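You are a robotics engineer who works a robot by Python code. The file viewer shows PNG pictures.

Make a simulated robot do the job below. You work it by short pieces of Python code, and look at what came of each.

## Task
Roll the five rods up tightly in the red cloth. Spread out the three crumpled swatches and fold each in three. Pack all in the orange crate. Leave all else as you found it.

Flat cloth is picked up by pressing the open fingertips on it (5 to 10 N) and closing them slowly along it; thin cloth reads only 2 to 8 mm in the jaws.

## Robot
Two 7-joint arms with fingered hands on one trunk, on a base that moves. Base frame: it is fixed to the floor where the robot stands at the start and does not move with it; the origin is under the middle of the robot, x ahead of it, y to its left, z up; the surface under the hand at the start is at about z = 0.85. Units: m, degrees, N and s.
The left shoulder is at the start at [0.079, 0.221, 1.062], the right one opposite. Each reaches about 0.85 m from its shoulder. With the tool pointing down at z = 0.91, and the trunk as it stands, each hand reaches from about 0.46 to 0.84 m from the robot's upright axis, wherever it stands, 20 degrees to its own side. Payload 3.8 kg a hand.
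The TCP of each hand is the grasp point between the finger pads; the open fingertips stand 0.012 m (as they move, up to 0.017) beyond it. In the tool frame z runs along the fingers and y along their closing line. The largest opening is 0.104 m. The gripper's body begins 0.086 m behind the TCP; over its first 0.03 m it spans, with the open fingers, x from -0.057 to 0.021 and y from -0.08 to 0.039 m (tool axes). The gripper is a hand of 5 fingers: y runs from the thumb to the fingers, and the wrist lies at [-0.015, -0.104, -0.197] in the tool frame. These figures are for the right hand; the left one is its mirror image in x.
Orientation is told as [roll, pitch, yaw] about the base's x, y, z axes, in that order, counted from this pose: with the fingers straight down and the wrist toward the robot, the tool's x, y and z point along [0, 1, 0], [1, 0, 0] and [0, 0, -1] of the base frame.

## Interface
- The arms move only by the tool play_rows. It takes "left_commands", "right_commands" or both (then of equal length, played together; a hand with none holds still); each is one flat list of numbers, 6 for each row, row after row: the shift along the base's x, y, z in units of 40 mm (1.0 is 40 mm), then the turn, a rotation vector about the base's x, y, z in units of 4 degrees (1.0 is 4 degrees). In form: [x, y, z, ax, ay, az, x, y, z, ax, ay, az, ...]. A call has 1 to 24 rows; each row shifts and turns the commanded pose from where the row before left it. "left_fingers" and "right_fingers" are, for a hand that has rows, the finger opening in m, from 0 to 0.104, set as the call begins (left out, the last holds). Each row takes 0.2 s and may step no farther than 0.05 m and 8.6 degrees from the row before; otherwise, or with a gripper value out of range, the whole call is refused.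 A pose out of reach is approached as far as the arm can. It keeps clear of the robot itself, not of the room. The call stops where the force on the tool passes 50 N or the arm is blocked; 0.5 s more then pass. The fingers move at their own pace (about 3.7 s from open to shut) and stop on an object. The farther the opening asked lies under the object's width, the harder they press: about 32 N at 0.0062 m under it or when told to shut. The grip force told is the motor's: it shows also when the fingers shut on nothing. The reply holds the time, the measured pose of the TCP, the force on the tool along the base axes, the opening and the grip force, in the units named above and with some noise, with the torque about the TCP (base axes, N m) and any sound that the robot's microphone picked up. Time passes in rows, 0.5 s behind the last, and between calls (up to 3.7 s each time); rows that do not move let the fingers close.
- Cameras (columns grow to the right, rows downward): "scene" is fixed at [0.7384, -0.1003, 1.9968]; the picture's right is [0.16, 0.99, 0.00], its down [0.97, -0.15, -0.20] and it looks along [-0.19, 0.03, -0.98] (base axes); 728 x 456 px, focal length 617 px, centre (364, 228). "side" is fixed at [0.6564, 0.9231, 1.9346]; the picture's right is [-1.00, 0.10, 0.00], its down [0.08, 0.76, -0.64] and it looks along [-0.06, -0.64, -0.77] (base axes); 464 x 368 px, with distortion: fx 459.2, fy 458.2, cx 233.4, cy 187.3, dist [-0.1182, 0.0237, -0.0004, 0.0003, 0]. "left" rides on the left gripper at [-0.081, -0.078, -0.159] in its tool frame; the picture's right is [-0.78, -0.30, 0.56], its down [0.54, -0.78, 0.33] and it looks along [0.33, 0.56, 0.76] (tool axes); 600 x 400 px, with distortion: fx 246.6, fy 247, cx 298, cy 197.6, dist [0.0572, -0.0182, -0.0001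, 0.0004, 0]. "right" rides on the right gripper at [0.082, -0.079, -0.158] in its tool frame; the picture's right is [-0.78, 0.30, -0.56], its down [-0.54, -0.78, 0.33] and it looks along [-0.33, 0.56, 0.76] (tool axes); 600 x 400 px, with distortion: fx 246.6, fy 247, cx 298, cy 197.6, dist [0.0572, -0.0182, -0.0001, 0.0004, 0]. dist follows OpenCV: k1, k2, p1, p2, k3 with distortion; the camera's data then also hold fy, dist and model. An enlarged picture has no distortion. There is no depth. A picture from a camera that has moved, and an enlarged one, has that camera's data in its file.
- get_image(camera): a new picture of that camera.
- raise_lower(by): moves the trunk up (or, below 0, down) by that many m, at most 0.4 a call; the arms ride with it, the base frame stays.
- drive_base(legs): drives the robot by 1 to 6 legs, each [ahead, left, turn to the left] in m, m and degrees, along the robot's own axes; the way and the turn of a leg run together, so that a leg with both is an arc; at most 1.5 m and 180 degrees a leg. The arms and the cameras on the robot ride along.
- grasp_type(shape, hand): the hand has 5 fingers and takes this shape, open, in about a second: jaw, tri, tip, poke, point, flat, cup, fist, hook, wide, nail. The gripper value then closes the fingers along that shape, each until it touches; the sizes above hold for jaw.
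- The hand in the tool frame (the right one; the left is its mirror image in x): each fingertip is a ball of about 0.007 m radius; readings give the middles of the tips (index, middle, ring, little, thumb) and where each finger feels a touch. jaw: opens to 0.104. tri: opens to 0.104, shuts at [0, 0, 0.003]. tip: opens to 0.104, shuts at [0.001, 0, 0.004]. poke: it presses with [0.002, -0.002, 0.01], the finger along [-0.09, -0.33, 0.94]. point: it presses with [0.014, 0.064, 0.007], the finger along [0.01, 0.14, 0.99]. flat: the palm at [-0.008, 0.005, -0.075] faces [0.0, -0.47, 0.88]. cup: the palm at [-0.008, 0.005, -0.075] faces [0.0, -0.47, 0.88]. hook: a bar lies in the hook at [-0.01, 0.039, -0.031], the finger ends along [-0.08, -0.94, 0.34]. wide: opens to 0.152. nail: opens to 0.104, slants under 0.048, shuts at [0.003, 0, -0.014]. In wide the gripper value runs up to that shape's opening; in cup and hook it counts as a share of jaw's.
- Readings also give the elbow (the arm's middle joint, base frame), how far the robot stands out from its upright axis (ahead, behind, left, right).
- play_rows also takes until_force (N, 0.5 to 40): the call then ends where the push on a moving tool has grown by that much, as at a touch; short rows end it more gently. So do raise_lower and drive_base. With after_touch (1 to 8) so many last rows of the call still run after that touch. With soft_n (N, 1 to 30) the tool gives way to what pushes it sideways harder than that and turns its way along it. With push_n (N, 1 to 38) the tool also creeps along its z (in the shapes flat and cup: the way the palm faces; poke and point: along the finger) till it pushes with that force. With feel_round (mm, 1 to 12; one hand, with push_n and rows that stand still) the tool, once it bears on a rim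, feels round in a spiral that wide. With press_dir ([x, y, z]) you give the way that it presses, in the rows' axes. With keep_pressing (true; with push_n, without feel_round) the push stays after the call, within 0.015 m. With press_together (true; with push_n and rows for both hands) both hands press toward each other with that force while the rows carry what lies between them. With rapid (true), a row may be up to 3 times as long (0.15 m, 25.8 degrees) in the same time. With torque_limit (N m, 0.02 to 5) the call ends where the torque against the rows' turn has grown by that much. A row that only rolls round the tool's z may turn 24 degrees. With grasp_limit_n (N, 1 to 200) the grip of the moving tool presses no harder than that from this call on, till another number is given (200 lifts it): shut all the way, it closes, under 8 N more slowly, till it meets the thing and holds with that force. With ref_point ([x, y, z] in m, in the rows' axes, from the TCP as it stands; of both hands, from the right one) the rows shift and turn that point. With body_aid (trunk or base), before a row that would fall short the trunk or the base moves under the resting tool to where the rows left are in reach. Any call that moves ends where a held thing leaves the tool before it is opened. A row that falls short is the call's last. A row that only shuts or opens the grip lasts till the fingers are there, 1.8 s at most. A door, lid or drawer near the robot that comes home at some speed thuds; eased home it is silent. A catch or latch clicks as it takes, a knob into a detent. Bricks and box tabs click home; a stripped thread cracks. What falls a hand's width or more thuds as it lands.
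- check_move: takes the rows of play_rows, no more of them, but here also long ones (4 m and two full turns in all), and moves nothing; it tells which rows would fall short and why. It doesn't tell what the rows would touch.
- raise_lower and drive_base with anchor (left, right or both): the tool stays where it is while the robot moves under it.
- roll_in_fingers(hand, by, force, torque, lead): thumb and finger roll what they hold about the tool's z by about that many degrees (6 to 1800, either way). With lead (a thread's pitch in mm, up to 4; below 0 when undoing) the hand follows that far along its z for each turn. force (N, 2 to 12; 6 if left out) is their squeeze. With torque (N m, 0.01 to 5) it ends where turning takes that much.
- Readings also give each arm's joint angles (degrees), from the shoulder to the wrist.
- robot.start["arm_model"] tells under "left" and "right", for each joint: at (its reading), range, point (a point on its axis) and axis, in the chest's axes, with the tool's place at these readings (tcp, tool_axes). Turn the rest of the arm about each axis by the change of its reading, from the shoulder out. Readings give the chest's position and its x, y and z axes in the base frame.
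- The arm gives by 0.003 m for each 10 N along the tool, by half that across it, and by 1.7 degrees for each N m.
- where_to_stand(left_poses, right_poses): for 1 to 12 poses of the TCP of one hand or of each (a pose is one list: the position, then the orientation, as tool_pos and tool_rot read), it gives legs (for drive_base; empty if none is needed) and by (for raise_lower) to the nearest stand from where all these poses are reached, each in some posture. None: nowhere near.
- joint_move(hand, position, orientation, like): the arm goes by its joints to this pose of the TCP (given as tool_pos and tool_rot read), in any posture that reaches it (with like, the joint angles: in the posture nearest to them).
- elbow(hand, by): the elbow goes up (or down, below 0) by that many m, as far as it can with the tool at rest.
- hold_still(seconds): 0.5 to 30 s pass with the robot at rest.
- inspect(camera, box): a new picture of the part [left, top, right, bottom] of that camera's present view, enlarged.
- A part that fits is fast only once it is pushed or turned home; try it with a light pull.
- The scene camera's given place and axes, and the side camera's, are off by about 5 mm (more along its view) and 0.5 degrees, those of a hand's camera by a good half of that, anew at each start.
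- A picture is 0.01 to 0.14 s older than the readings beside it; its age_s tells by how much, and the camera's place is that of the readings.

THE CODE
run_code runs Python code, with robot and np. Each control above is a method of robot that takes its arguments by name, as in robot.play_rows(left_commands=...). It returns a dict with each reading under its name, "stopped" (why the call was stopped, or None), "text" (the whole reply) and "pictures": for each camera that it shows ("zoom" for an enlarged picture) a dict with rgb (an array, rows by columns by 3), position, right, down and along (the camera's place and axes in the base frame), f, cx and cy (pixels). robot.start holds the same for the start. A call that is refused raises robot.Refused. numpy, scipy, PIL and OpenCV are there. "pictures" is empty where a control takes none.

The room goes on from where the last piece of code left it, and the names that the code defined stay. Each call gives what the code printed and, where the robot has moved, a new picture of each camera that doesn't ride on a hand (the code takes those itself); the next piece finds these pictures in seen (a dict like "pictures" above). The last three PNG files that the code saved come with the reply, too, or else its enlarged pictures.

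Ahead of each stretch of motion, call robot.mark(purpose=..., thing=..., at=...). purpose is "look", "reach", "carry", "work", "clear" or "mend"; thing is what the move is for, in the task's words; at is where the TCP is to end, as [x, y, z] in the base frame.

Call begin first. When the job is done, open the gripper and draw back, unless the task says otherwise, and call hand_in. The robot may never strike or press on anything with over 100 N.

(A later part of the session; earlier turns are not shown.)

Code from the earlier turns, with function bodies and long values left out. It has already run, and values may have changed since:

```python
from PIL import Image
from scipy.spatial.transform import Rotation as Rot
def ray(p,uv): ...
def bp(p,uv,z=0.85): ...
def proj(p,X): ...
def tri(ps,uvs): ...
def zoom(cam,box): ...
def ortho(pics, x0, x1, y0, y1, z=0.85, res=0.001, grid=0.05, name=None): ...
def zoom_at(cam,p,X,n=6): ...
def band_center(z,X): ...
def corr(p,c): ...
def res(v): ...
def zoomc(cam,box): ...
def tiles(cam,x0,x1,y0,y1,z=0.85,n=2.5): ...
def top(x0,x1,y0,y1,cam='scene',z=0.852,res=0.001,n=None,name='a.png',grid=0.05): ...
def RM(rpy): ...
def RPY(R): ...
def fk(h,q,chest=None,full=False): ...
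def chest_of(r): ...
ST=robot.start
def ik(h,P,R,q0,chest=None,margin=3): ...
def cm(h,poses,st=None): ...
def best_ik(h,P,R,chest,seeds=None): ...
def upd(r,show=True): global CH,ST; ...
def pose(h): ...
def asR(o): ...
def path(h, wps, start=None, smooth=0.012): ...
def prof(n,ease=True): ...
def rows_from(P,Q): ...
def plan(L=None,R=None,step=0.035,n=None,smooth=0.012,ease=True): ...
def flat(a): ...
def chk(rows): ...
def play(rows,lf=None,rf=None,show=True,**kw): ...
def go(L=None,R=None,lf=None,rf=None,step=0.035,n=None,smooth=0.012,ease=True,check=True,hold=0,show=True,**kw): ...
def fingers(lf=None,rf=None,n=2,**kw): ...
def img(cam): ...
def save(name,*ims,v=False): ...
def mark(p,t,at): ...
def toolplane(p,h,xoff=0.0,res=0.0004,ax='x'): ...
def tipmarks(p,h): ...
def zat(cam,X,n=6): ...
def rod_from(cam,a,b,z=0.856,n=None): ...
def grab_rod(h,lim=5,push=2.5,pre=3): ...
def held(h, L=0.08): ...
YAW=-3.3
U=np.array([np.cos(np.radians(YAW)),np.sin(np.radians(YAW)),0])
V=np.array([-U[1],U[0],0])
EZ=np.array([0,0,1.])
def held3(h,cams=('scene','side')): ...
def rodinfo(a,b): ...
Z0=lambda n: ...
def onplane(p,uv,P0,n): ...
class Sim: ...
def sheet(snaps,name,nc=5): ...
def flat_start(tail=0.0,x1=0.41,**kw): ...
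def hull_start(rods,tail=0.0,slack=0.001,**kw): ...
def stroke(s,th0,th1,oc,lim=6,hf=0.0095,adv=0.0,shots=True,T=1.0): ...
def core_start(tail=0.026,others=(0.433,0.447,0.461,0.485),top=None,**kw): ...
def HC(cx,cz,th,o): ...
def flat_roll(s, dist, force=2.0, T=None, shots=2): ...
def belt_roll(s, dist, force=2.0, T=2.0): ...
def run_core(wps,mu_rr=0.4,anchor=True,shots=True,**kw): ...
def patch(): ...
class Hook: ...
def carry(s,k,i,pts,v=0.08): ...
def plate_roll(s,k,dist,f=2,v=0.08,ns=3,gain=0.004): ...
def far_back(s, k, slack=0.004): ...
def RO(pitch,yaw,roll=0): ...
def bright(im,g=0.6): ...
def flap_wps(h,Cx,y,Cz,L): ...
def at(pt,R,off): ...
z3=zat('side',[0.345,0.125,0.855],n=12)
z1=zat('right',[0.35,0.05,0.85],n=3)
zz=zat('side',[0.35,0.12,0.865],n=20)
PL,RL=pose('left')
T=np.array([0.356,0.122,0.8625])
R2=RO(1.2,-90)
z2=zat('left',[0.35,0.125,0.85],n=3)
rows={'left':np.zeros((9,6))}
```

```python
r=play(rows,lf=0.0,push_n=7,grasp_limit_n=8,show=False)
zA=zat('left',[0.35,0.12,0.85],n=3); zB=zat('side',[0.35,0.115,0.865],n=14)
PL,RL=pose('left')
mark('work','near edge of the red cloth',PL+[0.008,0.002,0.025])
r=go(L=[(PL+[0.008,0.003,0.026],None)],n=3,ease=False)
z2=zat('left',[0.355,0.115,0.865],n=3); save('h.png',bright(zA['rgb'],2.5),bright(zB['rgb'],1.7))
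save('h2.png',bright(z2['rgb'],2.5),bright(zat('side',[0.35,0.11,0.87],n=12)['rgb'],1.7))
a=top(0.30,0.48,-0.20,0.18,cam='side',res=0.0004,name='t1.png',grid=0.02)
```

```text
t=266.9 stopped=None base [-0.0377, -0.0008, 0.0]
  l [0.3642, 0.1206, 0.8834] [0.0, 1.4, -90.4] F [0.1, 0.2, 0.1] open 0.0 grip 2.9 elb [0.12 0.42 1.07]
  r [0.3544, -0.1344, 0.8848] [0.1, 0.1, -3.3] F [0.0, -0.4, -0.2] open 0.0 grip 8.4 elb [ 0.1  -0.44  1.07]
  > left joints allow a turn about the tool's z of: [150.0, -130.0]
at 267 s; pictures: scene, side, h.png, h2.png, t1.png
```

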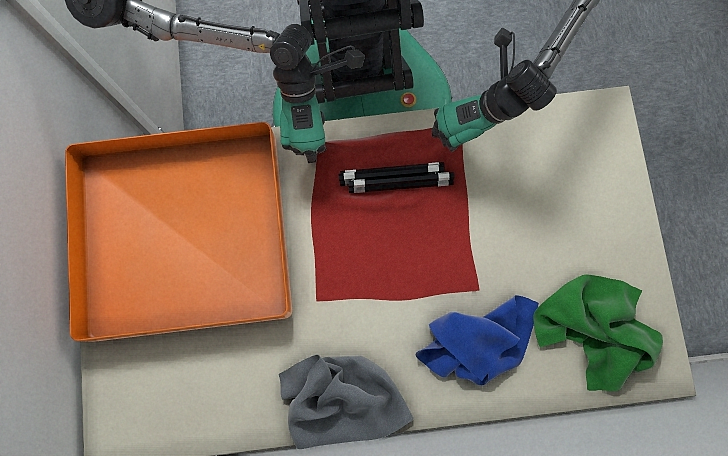

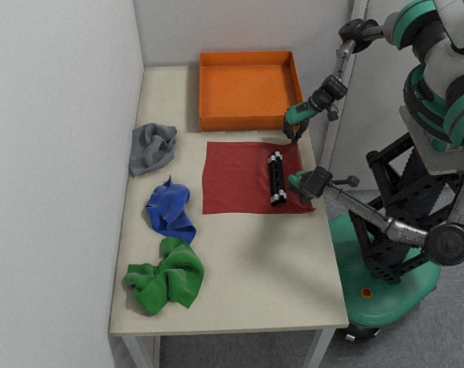

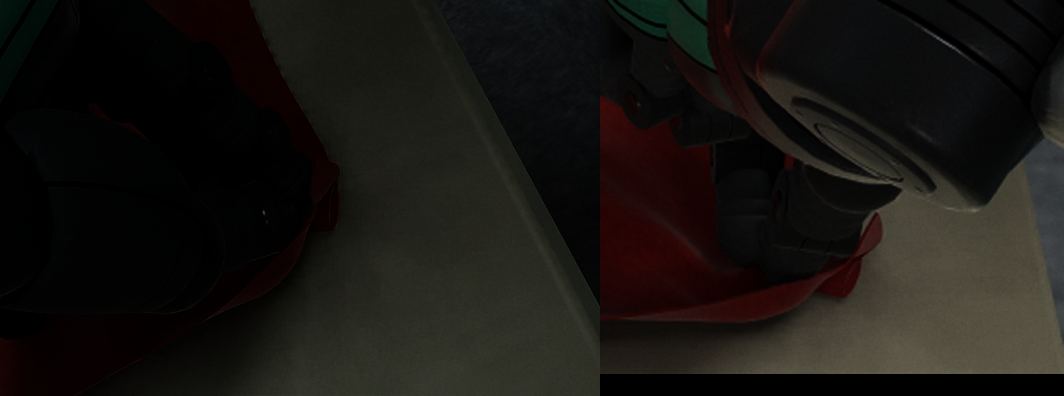

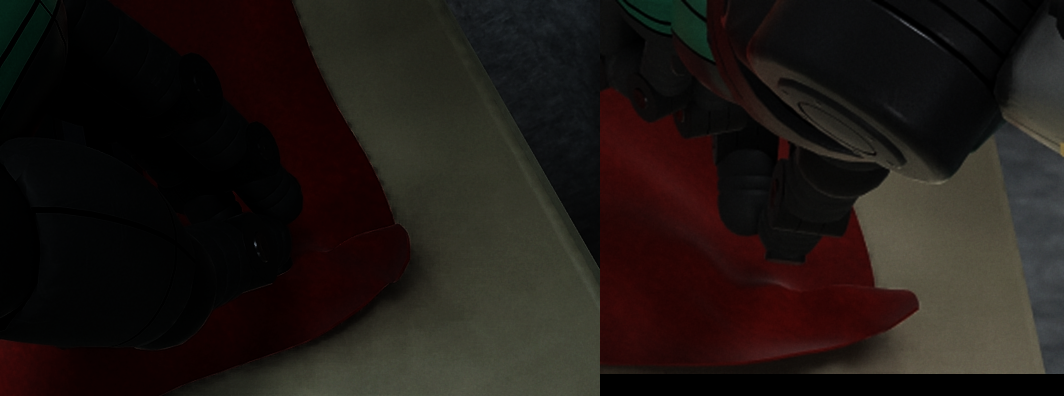

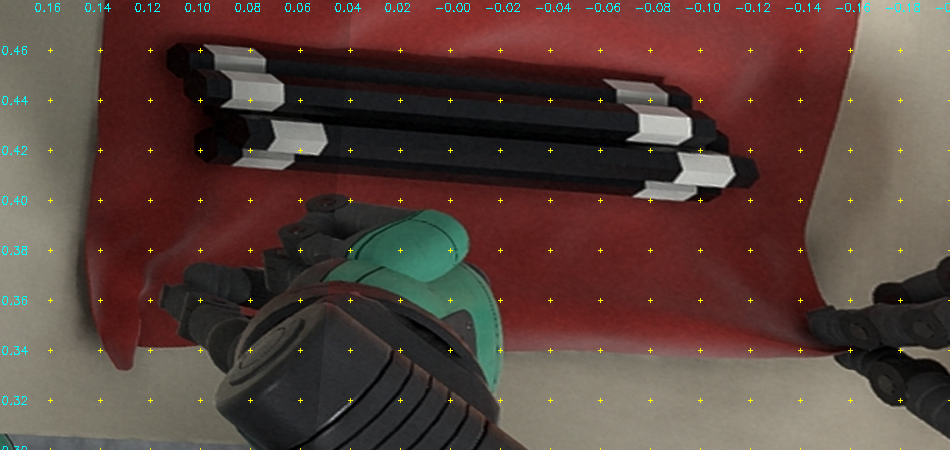

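```python
z2=zat('left',[0.355,0.125,0.855],n=3); z3=zat('side',[0.355,0.125,0.855],n=12)
save('h.png',bright(z2['rgb'],3),bright(z3['rgb'],1.9))
o1=ortho([z2],0.31,0.41,0.07,0.17,0.851,0.0002,0.01,'t0.png')
o2=ortho([z3],0.31,0.41,0.07,0.17,0.851,0.0002,0.01,'t1.png')
save('h2.png',np.array(Image.open('t0.png')),np.array(Image.open('t1.png')))
print(z2['position'])
```

```text
[0.2849 0.1955 1.0446]
at 267 s; pictures: t0.png, t1.png, h2.png
```

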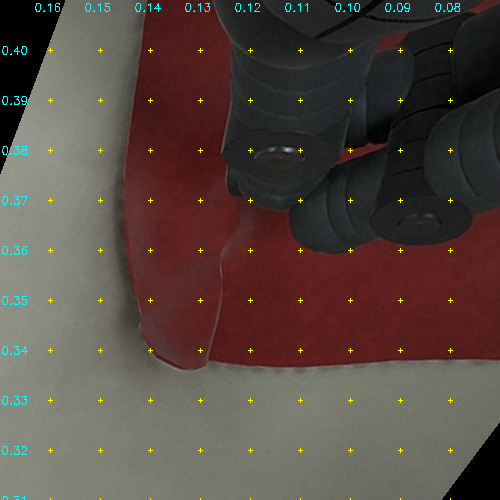

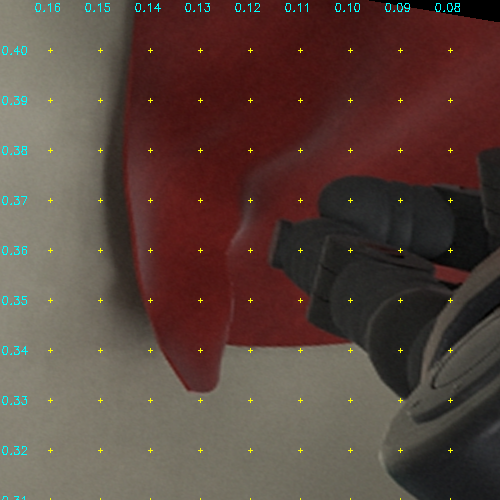

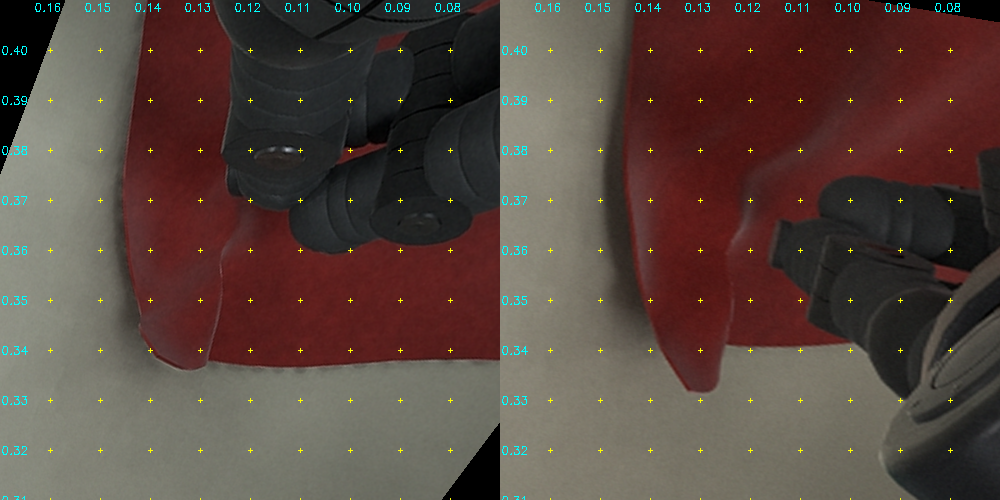

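```python
T=np.array([0.352,0.130,0.8625]); R2=RO(1.2,-90)
mark('mend','near left corner of the red cloth',T)
r=go(L=[(T+[0,0,0.020],R2)],lf=0.032,n=4,smooth=0,ease=False,show=False)
r=go(L=[(T,None)],n=3,smooth=0,ease=False,show=False)
r=play({'left':np.zeros((3,6))},push_n=6,show=False)
zA=zat('left',[0.35,0.125,0.85],n=3); zB=zat('side',[0.35,0.125,0.865],n=14)
rows={'left':np.zeros((9,6))}; rows['left'][:6,1]=-0.0015/0.04
r=play(rows,lf=0.0,push_n=5,grasp_limit_n=7.5,show=True)
r=play({'left':np.zeros((2,6))},lf=0.0,grasp_limit_n=22)
save('h.png',bright(zA['rgb'],2.5),bright(zB['rgb'],1.7))
save('h2.png',bright(zat('left',[0.35,0.12,0.855],n=4)['rgb'],3),bright(zat('side',[0.35,0.12,0.865],n=14)['rgb'],1.7))
print(ST['left_fingertips'])
```

```text
t=272.6 stopped=None base [-0.0377, -0.0007, 0.0]
  l [0.3519, 0.1204, 0.8613] [0.2, 1.1, -89.9] F [0.0, -1.0, 4.1] open 0.0 grip 7.3 elb [0.11 0.43 1.07]
  r [0.3541, -0.1345, 0.8848] [0.1, 0.0, -3.3] F [0.0, -0.5, -0.3] open 0.0 grip 8.5 elb [ 0.1  -0.44  1.07]
  > left_mean force: [0.46, -1.21, 4.97]
  > left_touch: [-, -, -, -, [-0.0031, -0.014, 0.0127]]
  > right_mean force: [0.06, -0.3, -0.25]
  > left joints allow a turn about the tool's z of: [150.0, -160.0]
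t=273.5 stopped=None base [-0.0377, -0.0007, 0.0]
  l [0.3518, 0.1207, 0.8611] [0.2, 1.1, -89.9] F [-0.5, -0.3, 4.1] open 0.0 grip 22.0 elb [0.11 0.43 1.07]
  r [0.3541, -0.1344, 0.8849] [0.1, 0.0, -3.3] F [0.1, -0.4, -0.3] open 0.0 grip 8.1 elb [ 0.1  -0.44  1.07]
  > left_mean force: [-0.01, -0.47, 4.01]
  > right_mean force: [0.07, -0.45, -0.24]
  > left joints allow a turn about the tool's z of: [150.0, -160.0]
[[-0.0084, 0.0023, 0.004], [0.0096, 0.0009, 0.004], [0.0251, -0.006, -0.0646], [0.0372, -0.0059, -0.0699], [0.0, -0.0085, 0.0033]]
at 274 s; pictures: scene, side, h.png, h2.png
```

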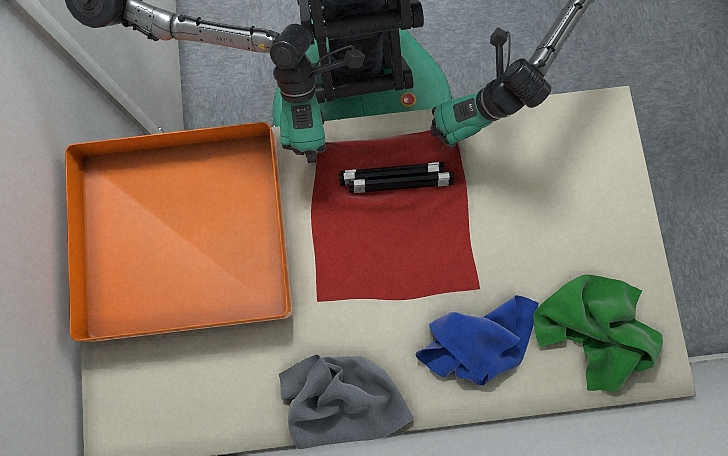

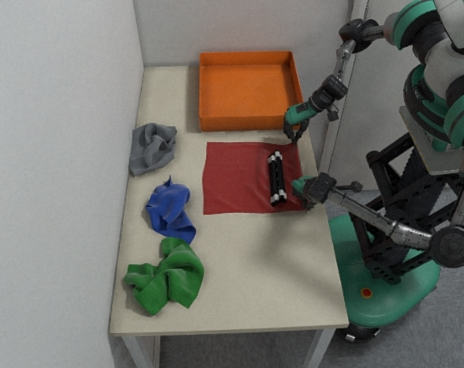

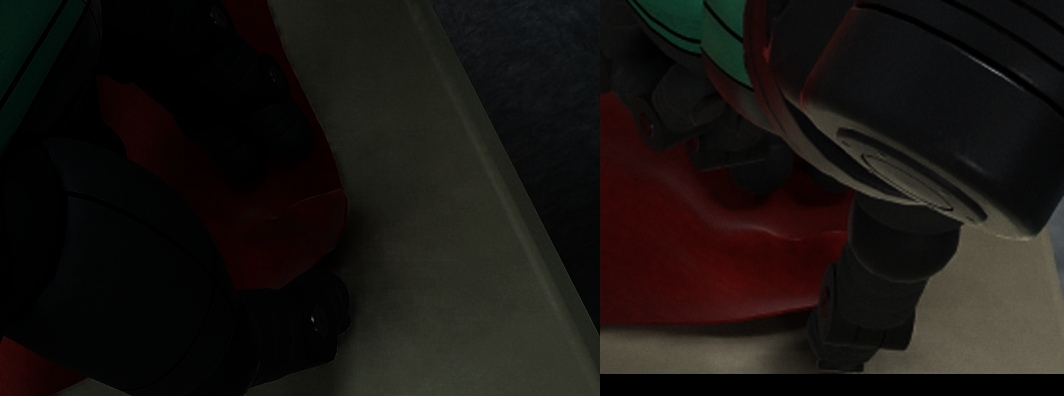

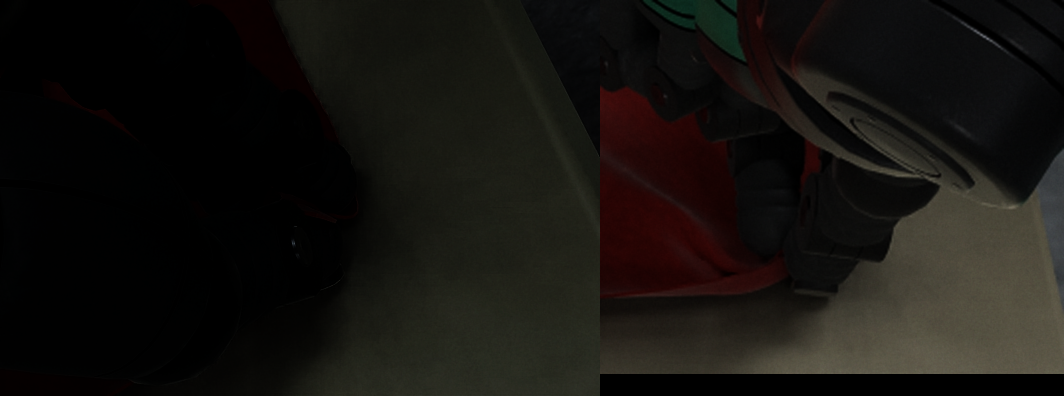

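```python
PL,RL=pose('left'); PR,RR=pose('right')
mark('work','near edge of the red cloth',PL+[0.010,0.003,0.025])
r=go(L=[(PL+[0.011,0.003,0.026],None)],R=[(PR+[0.001,0,0.0],None)],n=3,ease=False,lf=0.0,rf=0.0,grasp_limit_n=22)
z2=zat('left',[0.355,0.105,0.865],n=3)
save('h2.png',bright(z2['rgb'],2.5),bright(zat('side',[0.36,0.11,0.87],n=12)['rgb'],1.7))
a=top(0.30,0.48,-0.20,0.18,cam='side',res=0.0004,name='t1.png',grid=0.02)
a=top(0.30,0.48,-0.20,0.18,cam='scene',z=0.856,res=0.0004,name='t0.png',grid=0.02)
```

```text
t=274.7 stopped=None base [-0.0377, -0.0008, 0.0]
  l [0.3633, 0.1236, 0.8855] [0.1, 1.1, -89.9] F [0.2, -0.7, 0.2] open 0.0 grip 21.8 elb [0.12 0.43 1.07]
  r [0.3556, -0.1343, 0.8845] [0.1, 0.1, -3.3] F [0.0, 0.0, -0.2] open 0.0 grip 22.4 elb [ 0.1  -0.44  1.07]
  > left joints allow a turn about the tool's z of: [150.0, -130.0]
  > right joints allow a turn about the tool's z of: [40.0, -240.0]
at 275 s; pictures: scene, side, h2.png, t1.png, t0.png
```

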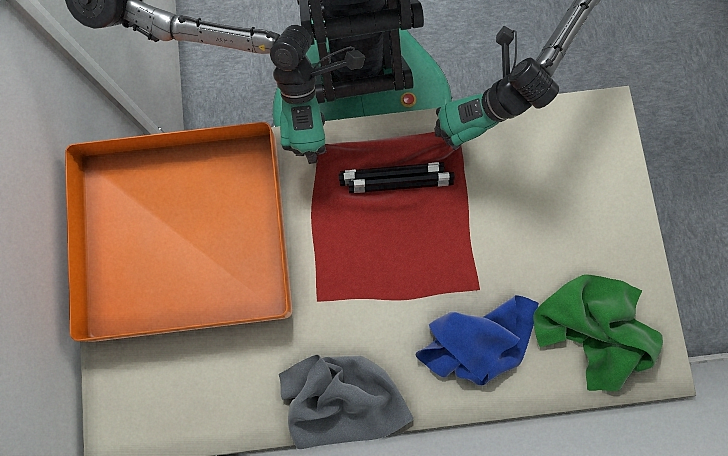

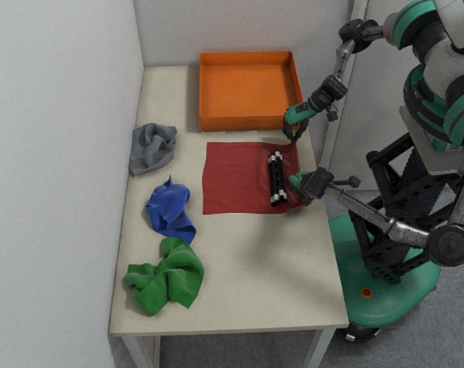

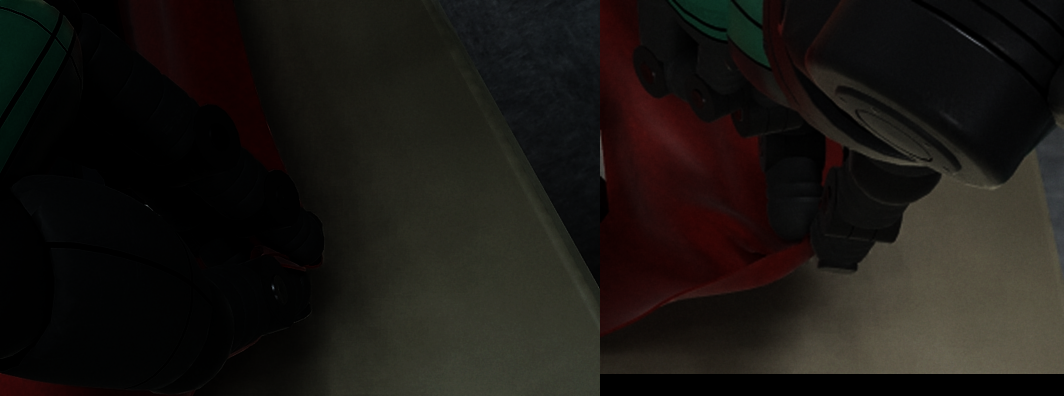

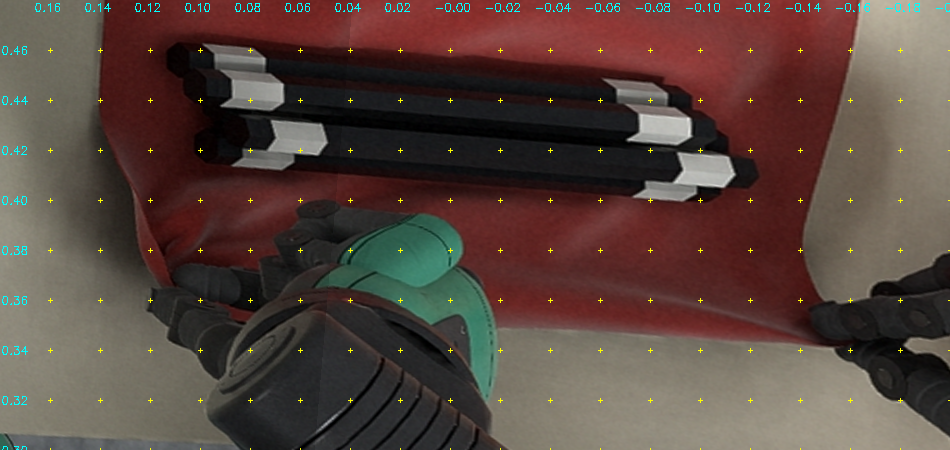

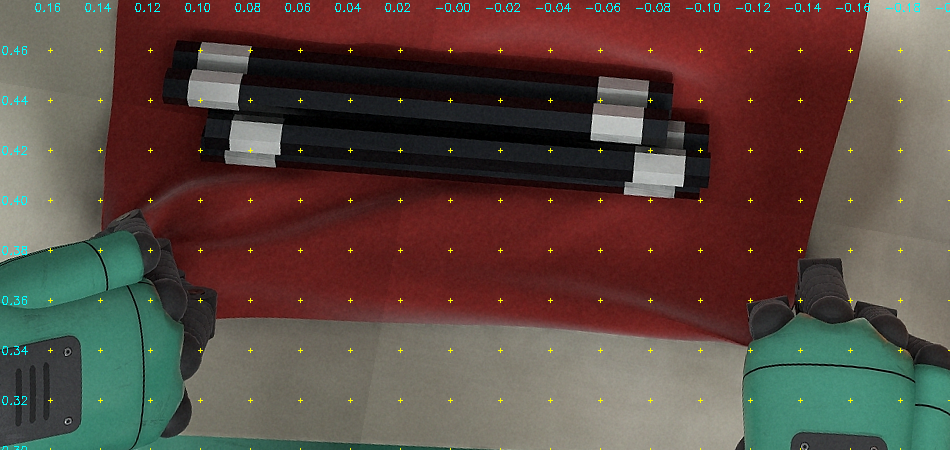

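```python
def Ry(th): return Rot.from_rotvec(np.radians(th)*V).as_matrix()
print(U,V)
def inv_pt(a,L,r=0.008,d=(0.00875,0.0109),a1=129):
    t=np.radians(a)
    if a<=a1: return r*np.array([-np.sin(t),-np.cos(t)])+(L-r*t)*np.array([-np.cos(t),np.sin(t)])
    return np.array(d)+r*np.array([-np.sin(t),-np.cos(t)])+(L-r*t-0.014)*np.array([-np.cos(t),np.sin(t)])
RL0=RO(1.2,-90); RR0=RO(0,YAW)
def fw(Rb,Cx,y,L,lst):
    w=[]
    for a,th in lst:
        g=inv_pt(a,L); R=Ry(th)@Rb
        w.append((np.array([Cx,y,0.857])+U*g[0]+EZ*g[1]-R@[0,0,0.004],R))
    return w
lst=[(50,2),(65,5),(80,8),(95,12),(110,15),(120,17)]
wl=fw(RL0,0.4225,0.1235,0.060,lst); wr=fw(RR0,0.405,-0.137,0.055,lst)
for a,b in zip(wl,wr): print(a[0],b[0])
mark('work','near edge of the red cloth',wr[-1][0])
r=go(L=wl,R=wr,n=8,smooth=0.006)
save('h2.png',bright(zat('left',[0.42,0.08,0.875],n=2)['rgb'],2.5),bright(zat('right',[0.41,-0.08,0.875],n=2)['rgb'],2.5))
a=top(0.33,0.51,-0.20,0.18,cam='side',res=0.0004,name='t1.png',grid=0.02)
a=top(0.33,0.51,-0.20,0.18,cam='scene',z=0.865,res=0.0004,name='t0.png',grid=0.02)
```

```text
[ 0.9983 -0.0576  0.    ] [0.0576 0.9983 0.    ]
[0.3825 0.1257 0.8965] [ 0.3682 -0.1349  0.8926]
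[0.3941 0.1251 0.9038] [ 0.3787 -0.1355  0.8992]
[0.4067 0.1243 0.9077] [ 0.3901 -0.1361  0.9027]
[0.4194 0.1236 0.9082] [ 0.4015 -0.1368  0.9032]
[0.4313 0.1229 0.9055] [ 0.4121 -0.1374  0.9009]
[0.4383 0.1225 0.9023] [ 0.4183 -0.1378  0.8979]
t=276.8 stopped=None base [-0.0377, -0.0007, 0.0]
  l [0.4379, 0.1223, 0.9021] [-17.0, 2.1, -90.2] F [-0.5, -2.4, -0.4] open 0.0 grip 22.2 elb [0.21 0.34 1.09]
  r [0.4181, -0.138, 0.8985] [0.1, 16.9, -3.3] F [0.8, 0.9, -0.2] open 0.0 grip 22.5 elb [ 0.16 -0.4   1.08]
  > left joints allow a turn about the tool's z of: [50.0, -210.0]
  > right joints allow a turn about the tool's z of: [140.0, -150.0]
at 278 s; pictures: scene, side, h2.png, t1.png, t0.png
```

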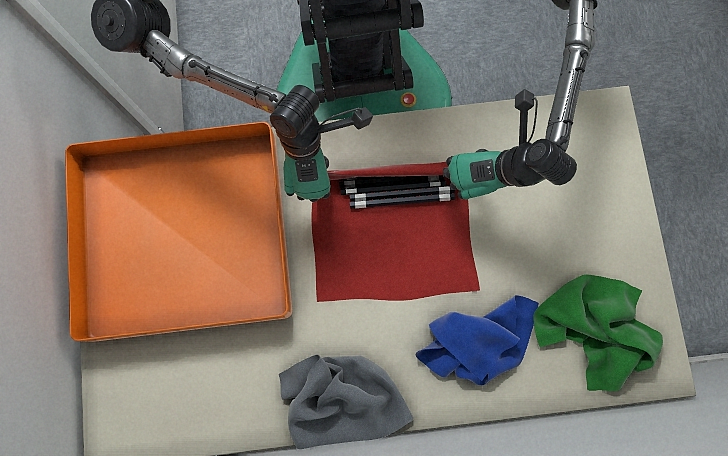

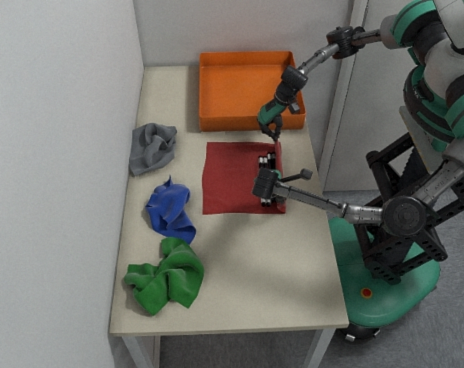

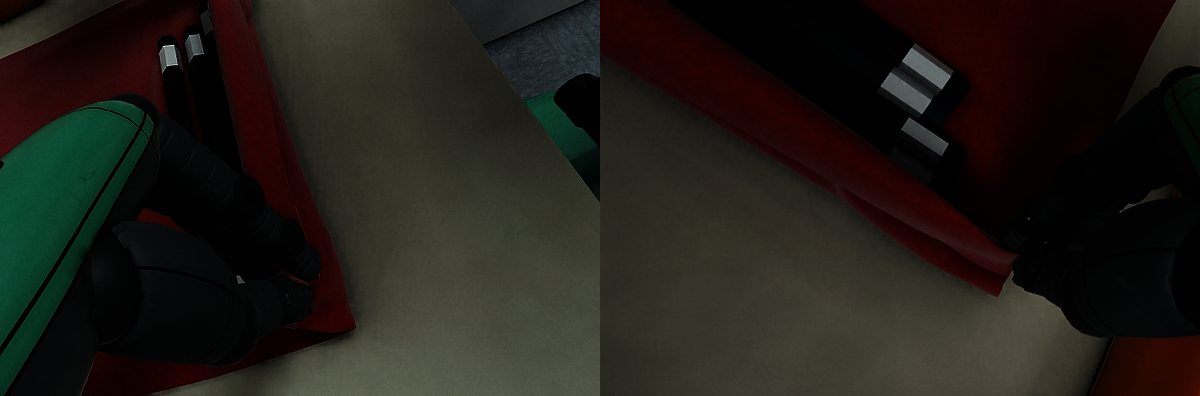

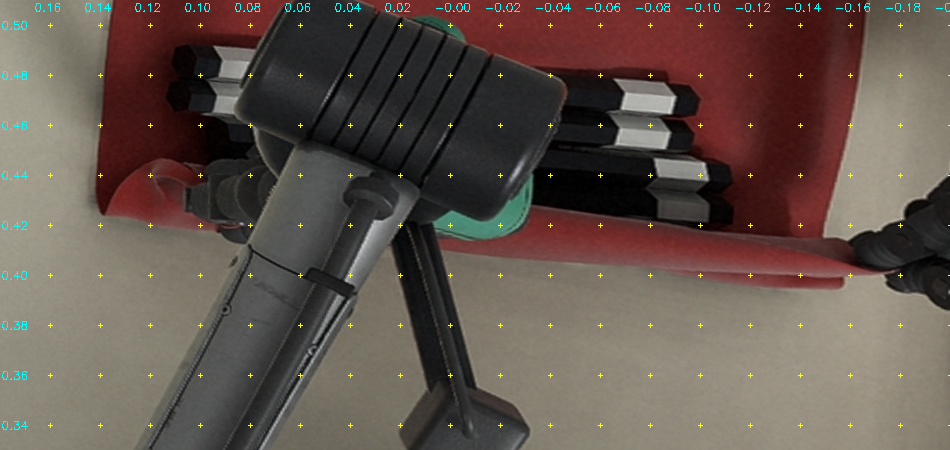

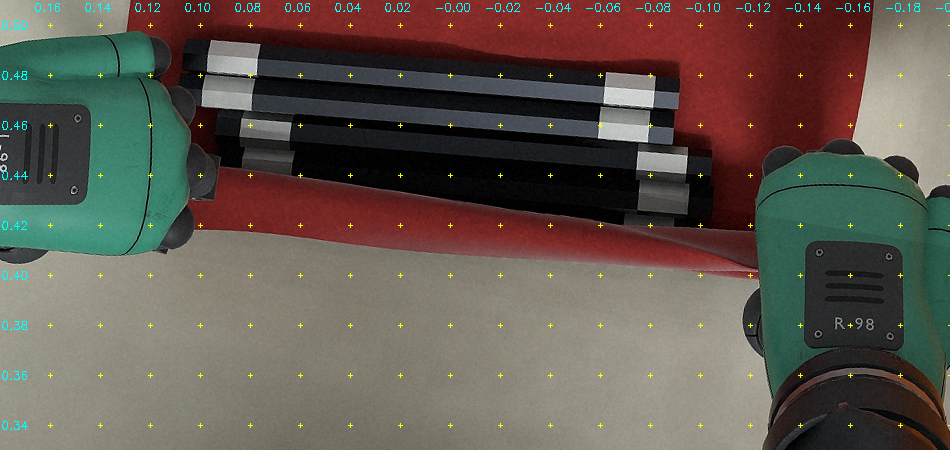

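```python
def br(p,g=0.55): return (255*((p['rgb'] if isinstance(p,dict) else p)/255.)**g).astype(np.uint8)
zl=zat('left',[0.42,0.0,0.87],n=2.5); zr=zat('right',[0.42,0.0,0.87],n=2.0)
save('h.png',br(zl),br(zr))
zs=zat('side',[0.43,0.115,0.87],n=12); zs2=zat('side',[0.42,-0.11,0.87],n=12)
save('h2.png',br(zs,0.7),br(zs2,0.7))
a=top(0.39,0.51,-0.16,0.15,cam='scene',z=0.864,res=0.0003,name='t0.png',grid=0.01)
Image.fromarray(br(np.array(Image.open('t0.png')),0.65)).save('t0.png')
```

```text
at 278 s; pictures: h.png, h2.png, t0.png
```

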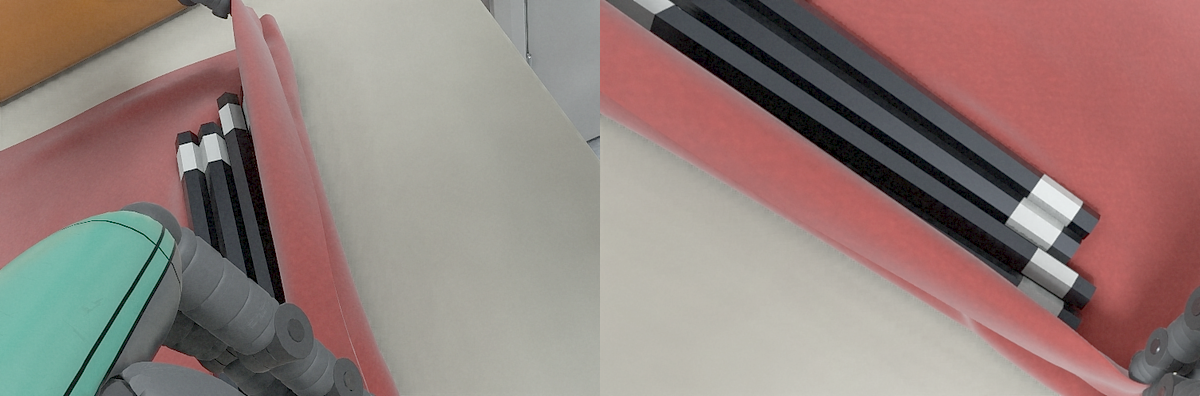

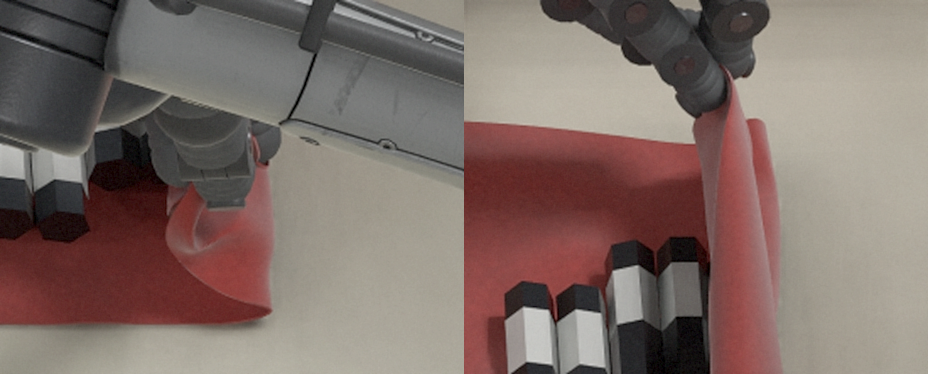

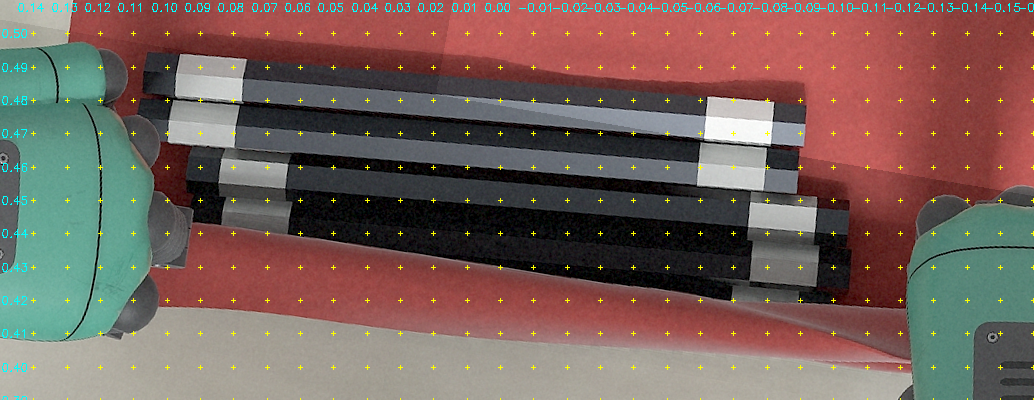

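```python
def gp(x,y,z,R): return (np.array([x,y,z])-R@[0,0,0.004],R)
wl=[gp(0.450,0.121,0.892,Ry(19)@RL0),gp(0.459,0.1205,0.883,Ry(20)@RL0),gp(0.463,0.120,0.8745,Ry(20)@RL0)]
wr=[gp(0.428,-0.1365,0.889,Ry(22)@RR0),gp(0.437,-0.137,0.880,Ry(27)@RR0),gp(0.441,-0.137,0.871,Ry(30)@RR0)]
mark('work','near edge of the red cloth',wr[-1][0])
r=go(L=wl,R=wr,n=6,smooth=0.004)
zl=zat('left',[0.45,0.0,0.865],n=2.0); zr=zat('right',[0.45,0.0,0.865],n=2.0)
save('h.png',br(zl),br(zr))
a=top(0.39,0.51,-0.16,0.15,cam='scene',z=0.864,res=0.0003,name='t0.png',grid=0.01)
Image.fromarray(br(np.array(Image.open('t0.png')),0.65)).save('t0.png')
```

```text
t=279.5 stopped=None base [-0.0377, -0.0008, 0.0]
  l [0.4646, 0.1199, 0.8783] [-19.9, 2.3, -90.8] F [-0.5, -1.5, -0.2] open 0.0 grip 22.3 elb [0.23 0.3  1.1 ]
  r [0.443, -0.1375, 0.8746] [0.2, 29.8, -3.1] F [1.3, 0.3, -0.5] open 0.0 grip 21.9 elb [ 0.19 -0.35  1.07]
  > left joints allow a turn about the tool's z of: [20.0, -190.0]
  > right joints allow a turn about the tool's z of: [90.0, -100.0]
at 279 s; pictures: scene, side, h.png, t0.png
```

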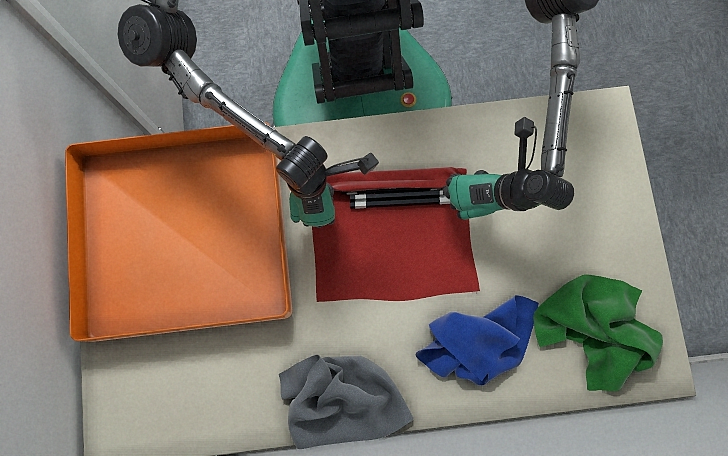

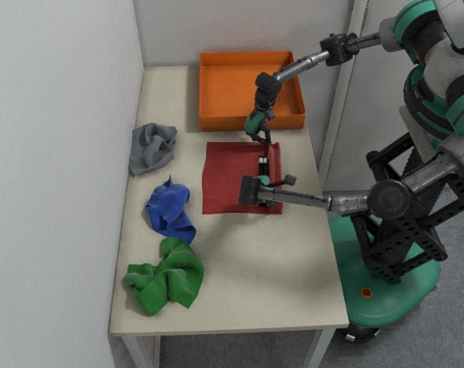

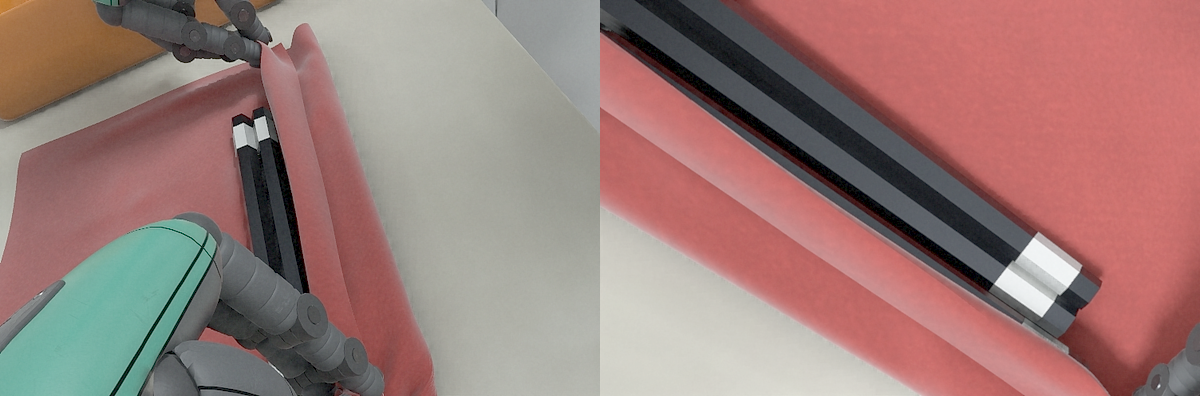

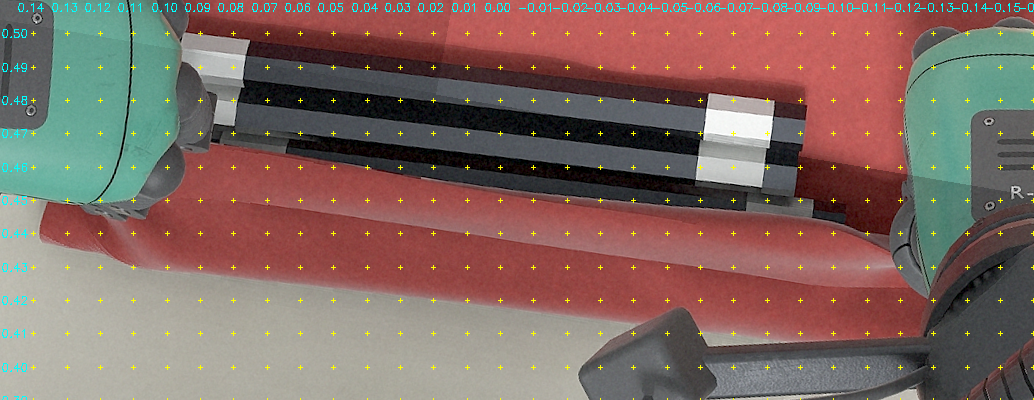

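```python
PL,RL=pose('left'); PR,RR=pose('right')
mark('clear','near edge of the red cloth',PR+[0.005,0,0.04])
rr=Z0(4); rr[2:,2]=0.002/0.04
play({'left':rr,'right':rr},lf=0.02,rf=0.022,show=False)
PL,RL=pose('left'); PR,RR=pose('right')
yA=-6.5
mark('reach','rod',[0.497,0.007,0.88])
r=go(L=[(PL+[0.008,0.004,0.03],None),([0.52,0.19,0.93],Ry(8)@RL0),([0.56,0.215,0.935],RO(1.2,-92))],
     R=[(PR+[0.012,0,0.03],None),([0.485,-0.06,0.915],RO(10,yA)),([0.497,0.007,0.905],RO(0,yA)),([0.497,0.007,0.882],RO(0,yA))],step=0.025,smooth=0.008)
zl=zat('left',[0.45,0.03,0.865],n=2.0); zr=zat('right',[0.47,0.01,0.865],n=2.0)
save('h.png',br(zl),br(zr))
a=top(0.39,0.53,-0.18,0.16,cam='scene',z=0.864,res=0.0003,name='t0.png',grid=0.01)
Image.fromarray(br(np.array(Image.open('t0.png')),0.65)).save('t0.png')
a=top(0.39,0.53,-0.18,0.16,cam='side',z=0.86,res=0.0003,name='t1.png',grid=0.01)
```

```text
t=284.1 stopped=None base [-0.0377, -0.0008, 0.0]
  l [0.5609, 0.2157, 0.935] [0.0, 1.2, -91.9] F [-0.2, 0.1, 0.0] open 0.021 grip 0.1 elb [0.25 0.31 1.15]
  r [0.4967, 0.0067, 0.8817] [-0.2, 0.4, -6.4] F [-0.3, -0.4, -0.1] open 0.0231 grip 0.1 elb [ 0.22 -0.28  1.06]
  > left joints allow a turn about the tool's z of: [0.0, -200.0]
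  > right joints allow a turn about the tool's z of: [80.0, -130.0]
at 284 s; pictures: scene, side, h.png, t0.png, t1.png
```

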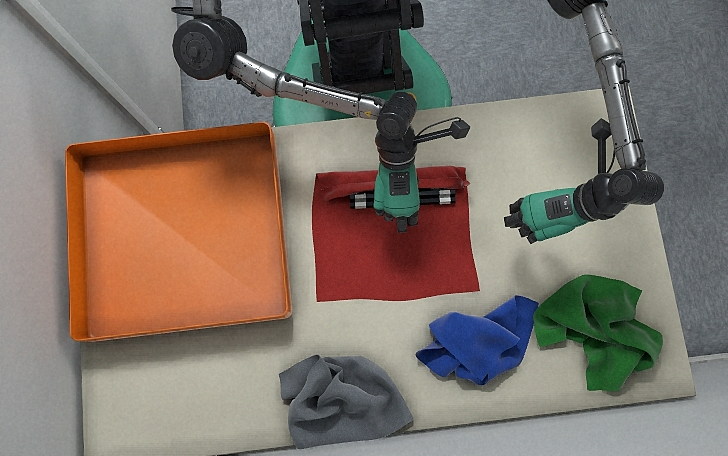

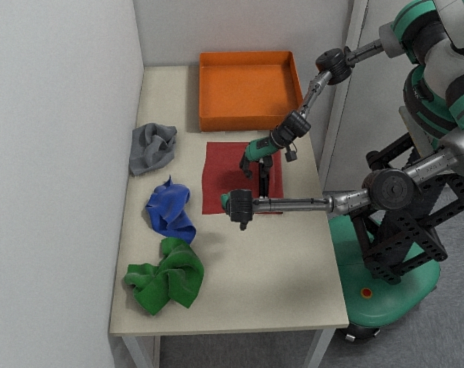

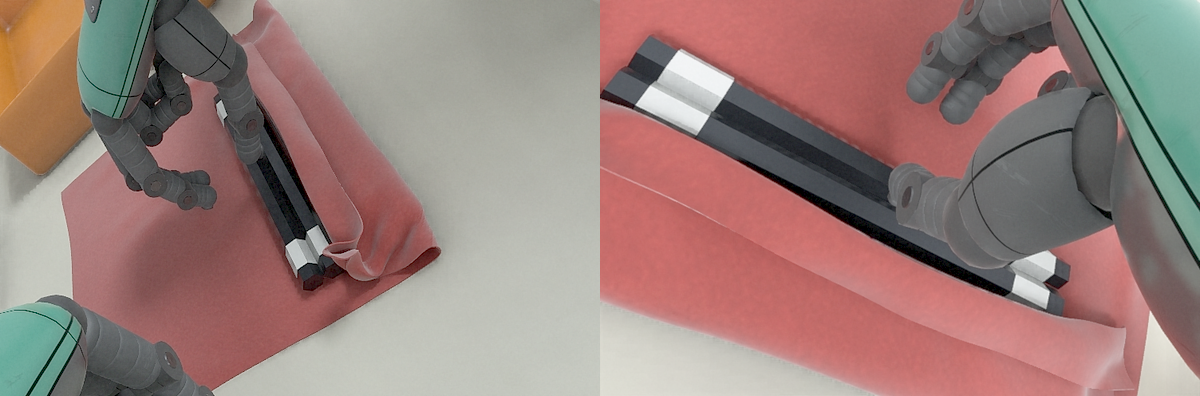

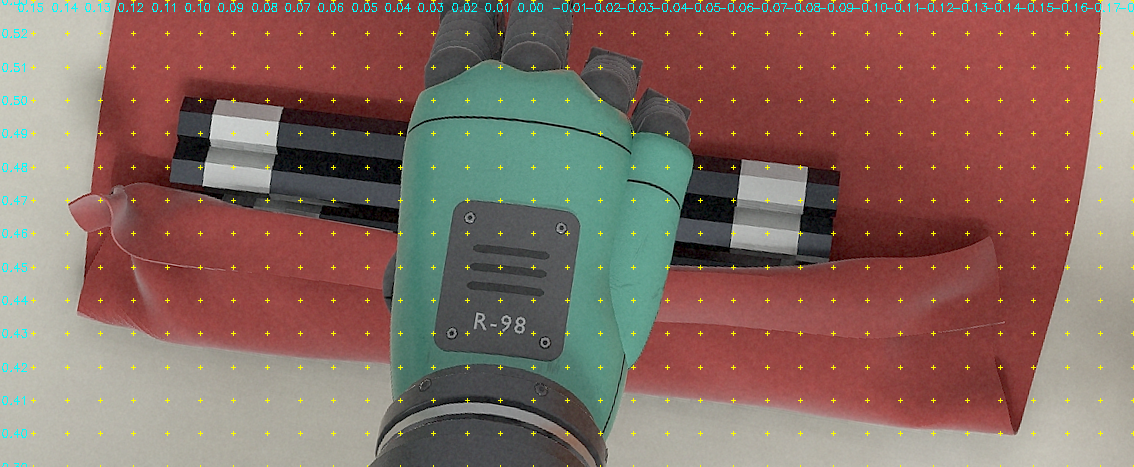

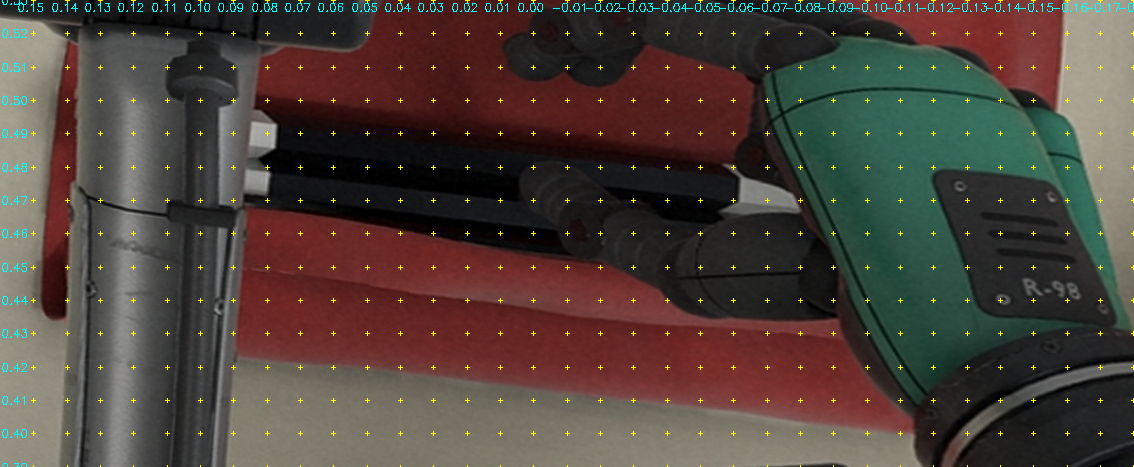

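```python
print(pose('right')[0], ST['clock'])
Rr=RO(0,yA); uA=np.array([np.cos(np.radians(yA)),np.sin(np.radians(yA)),0])
P0=np.array([0.4985,0.007,0.0])
mark('reach','rod',P0+uA*0.012+[0,0,0.861])
r=go(R=[(P0+[0,0,0.874],Rr),(P0+uA*0.002+[0,0,0.870],Rr),(P0+uA*0.012+[0,0,0.8625],Rr)],n=6,smooth=0,ease=False,check=False,until_force=5)
zl=zat('left',[0.48,0.02,0.865],n=2.5); zr=zat('right',[0.49,0.01,0.86],n=2.0)
save('h.png',br(zl),br(zr))
a=top(0.39,0.54,-0.18,0.16,cam='scene',z=0.864,res=0.0003,name='t0.png',grid=0.01)
Image.fromarray(br(np.array(Image.open('t0.png')),0.65)).save('t0.png')
```

```text
[0.4967 0.0067 0.8817] 284.1
t=285.6 stopped=stopped in row 5 (right hand): the force on the tool changed by as much as was asked; the commanded pose now lies on the row's line, as far along as the tool got base [-0.0376, -0.0007, 0.0]
  l [0.5605, 0.2157, 0.935] [0.0, 1.2, -91.9] F [-0.4, 0.0, 0.0] open 0.021 grip 0.2 elb [0.25 0.31 1.15]
  r [0.5026, 0.0075, 0.871] [0.3, -0.1, -6.4] F [-0.7, -0.3, 2.0] open 0.0228 grip 0.1 elb [ 0.22 -0.27  1.06]
  > right_touch: [-, -, -, -, [0.0002, -0.0156, 0.0096]]
  > right joints allow a turn about the tool's z of: [80.0, -120.0]
  > stopped in row 5 (right hand): the force on the tool changed by as much as was asked; the commanded pose now lies on the row's line, as far along as the tool got
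at 286 s; pictures: scene, side, h.png, t0.png
```

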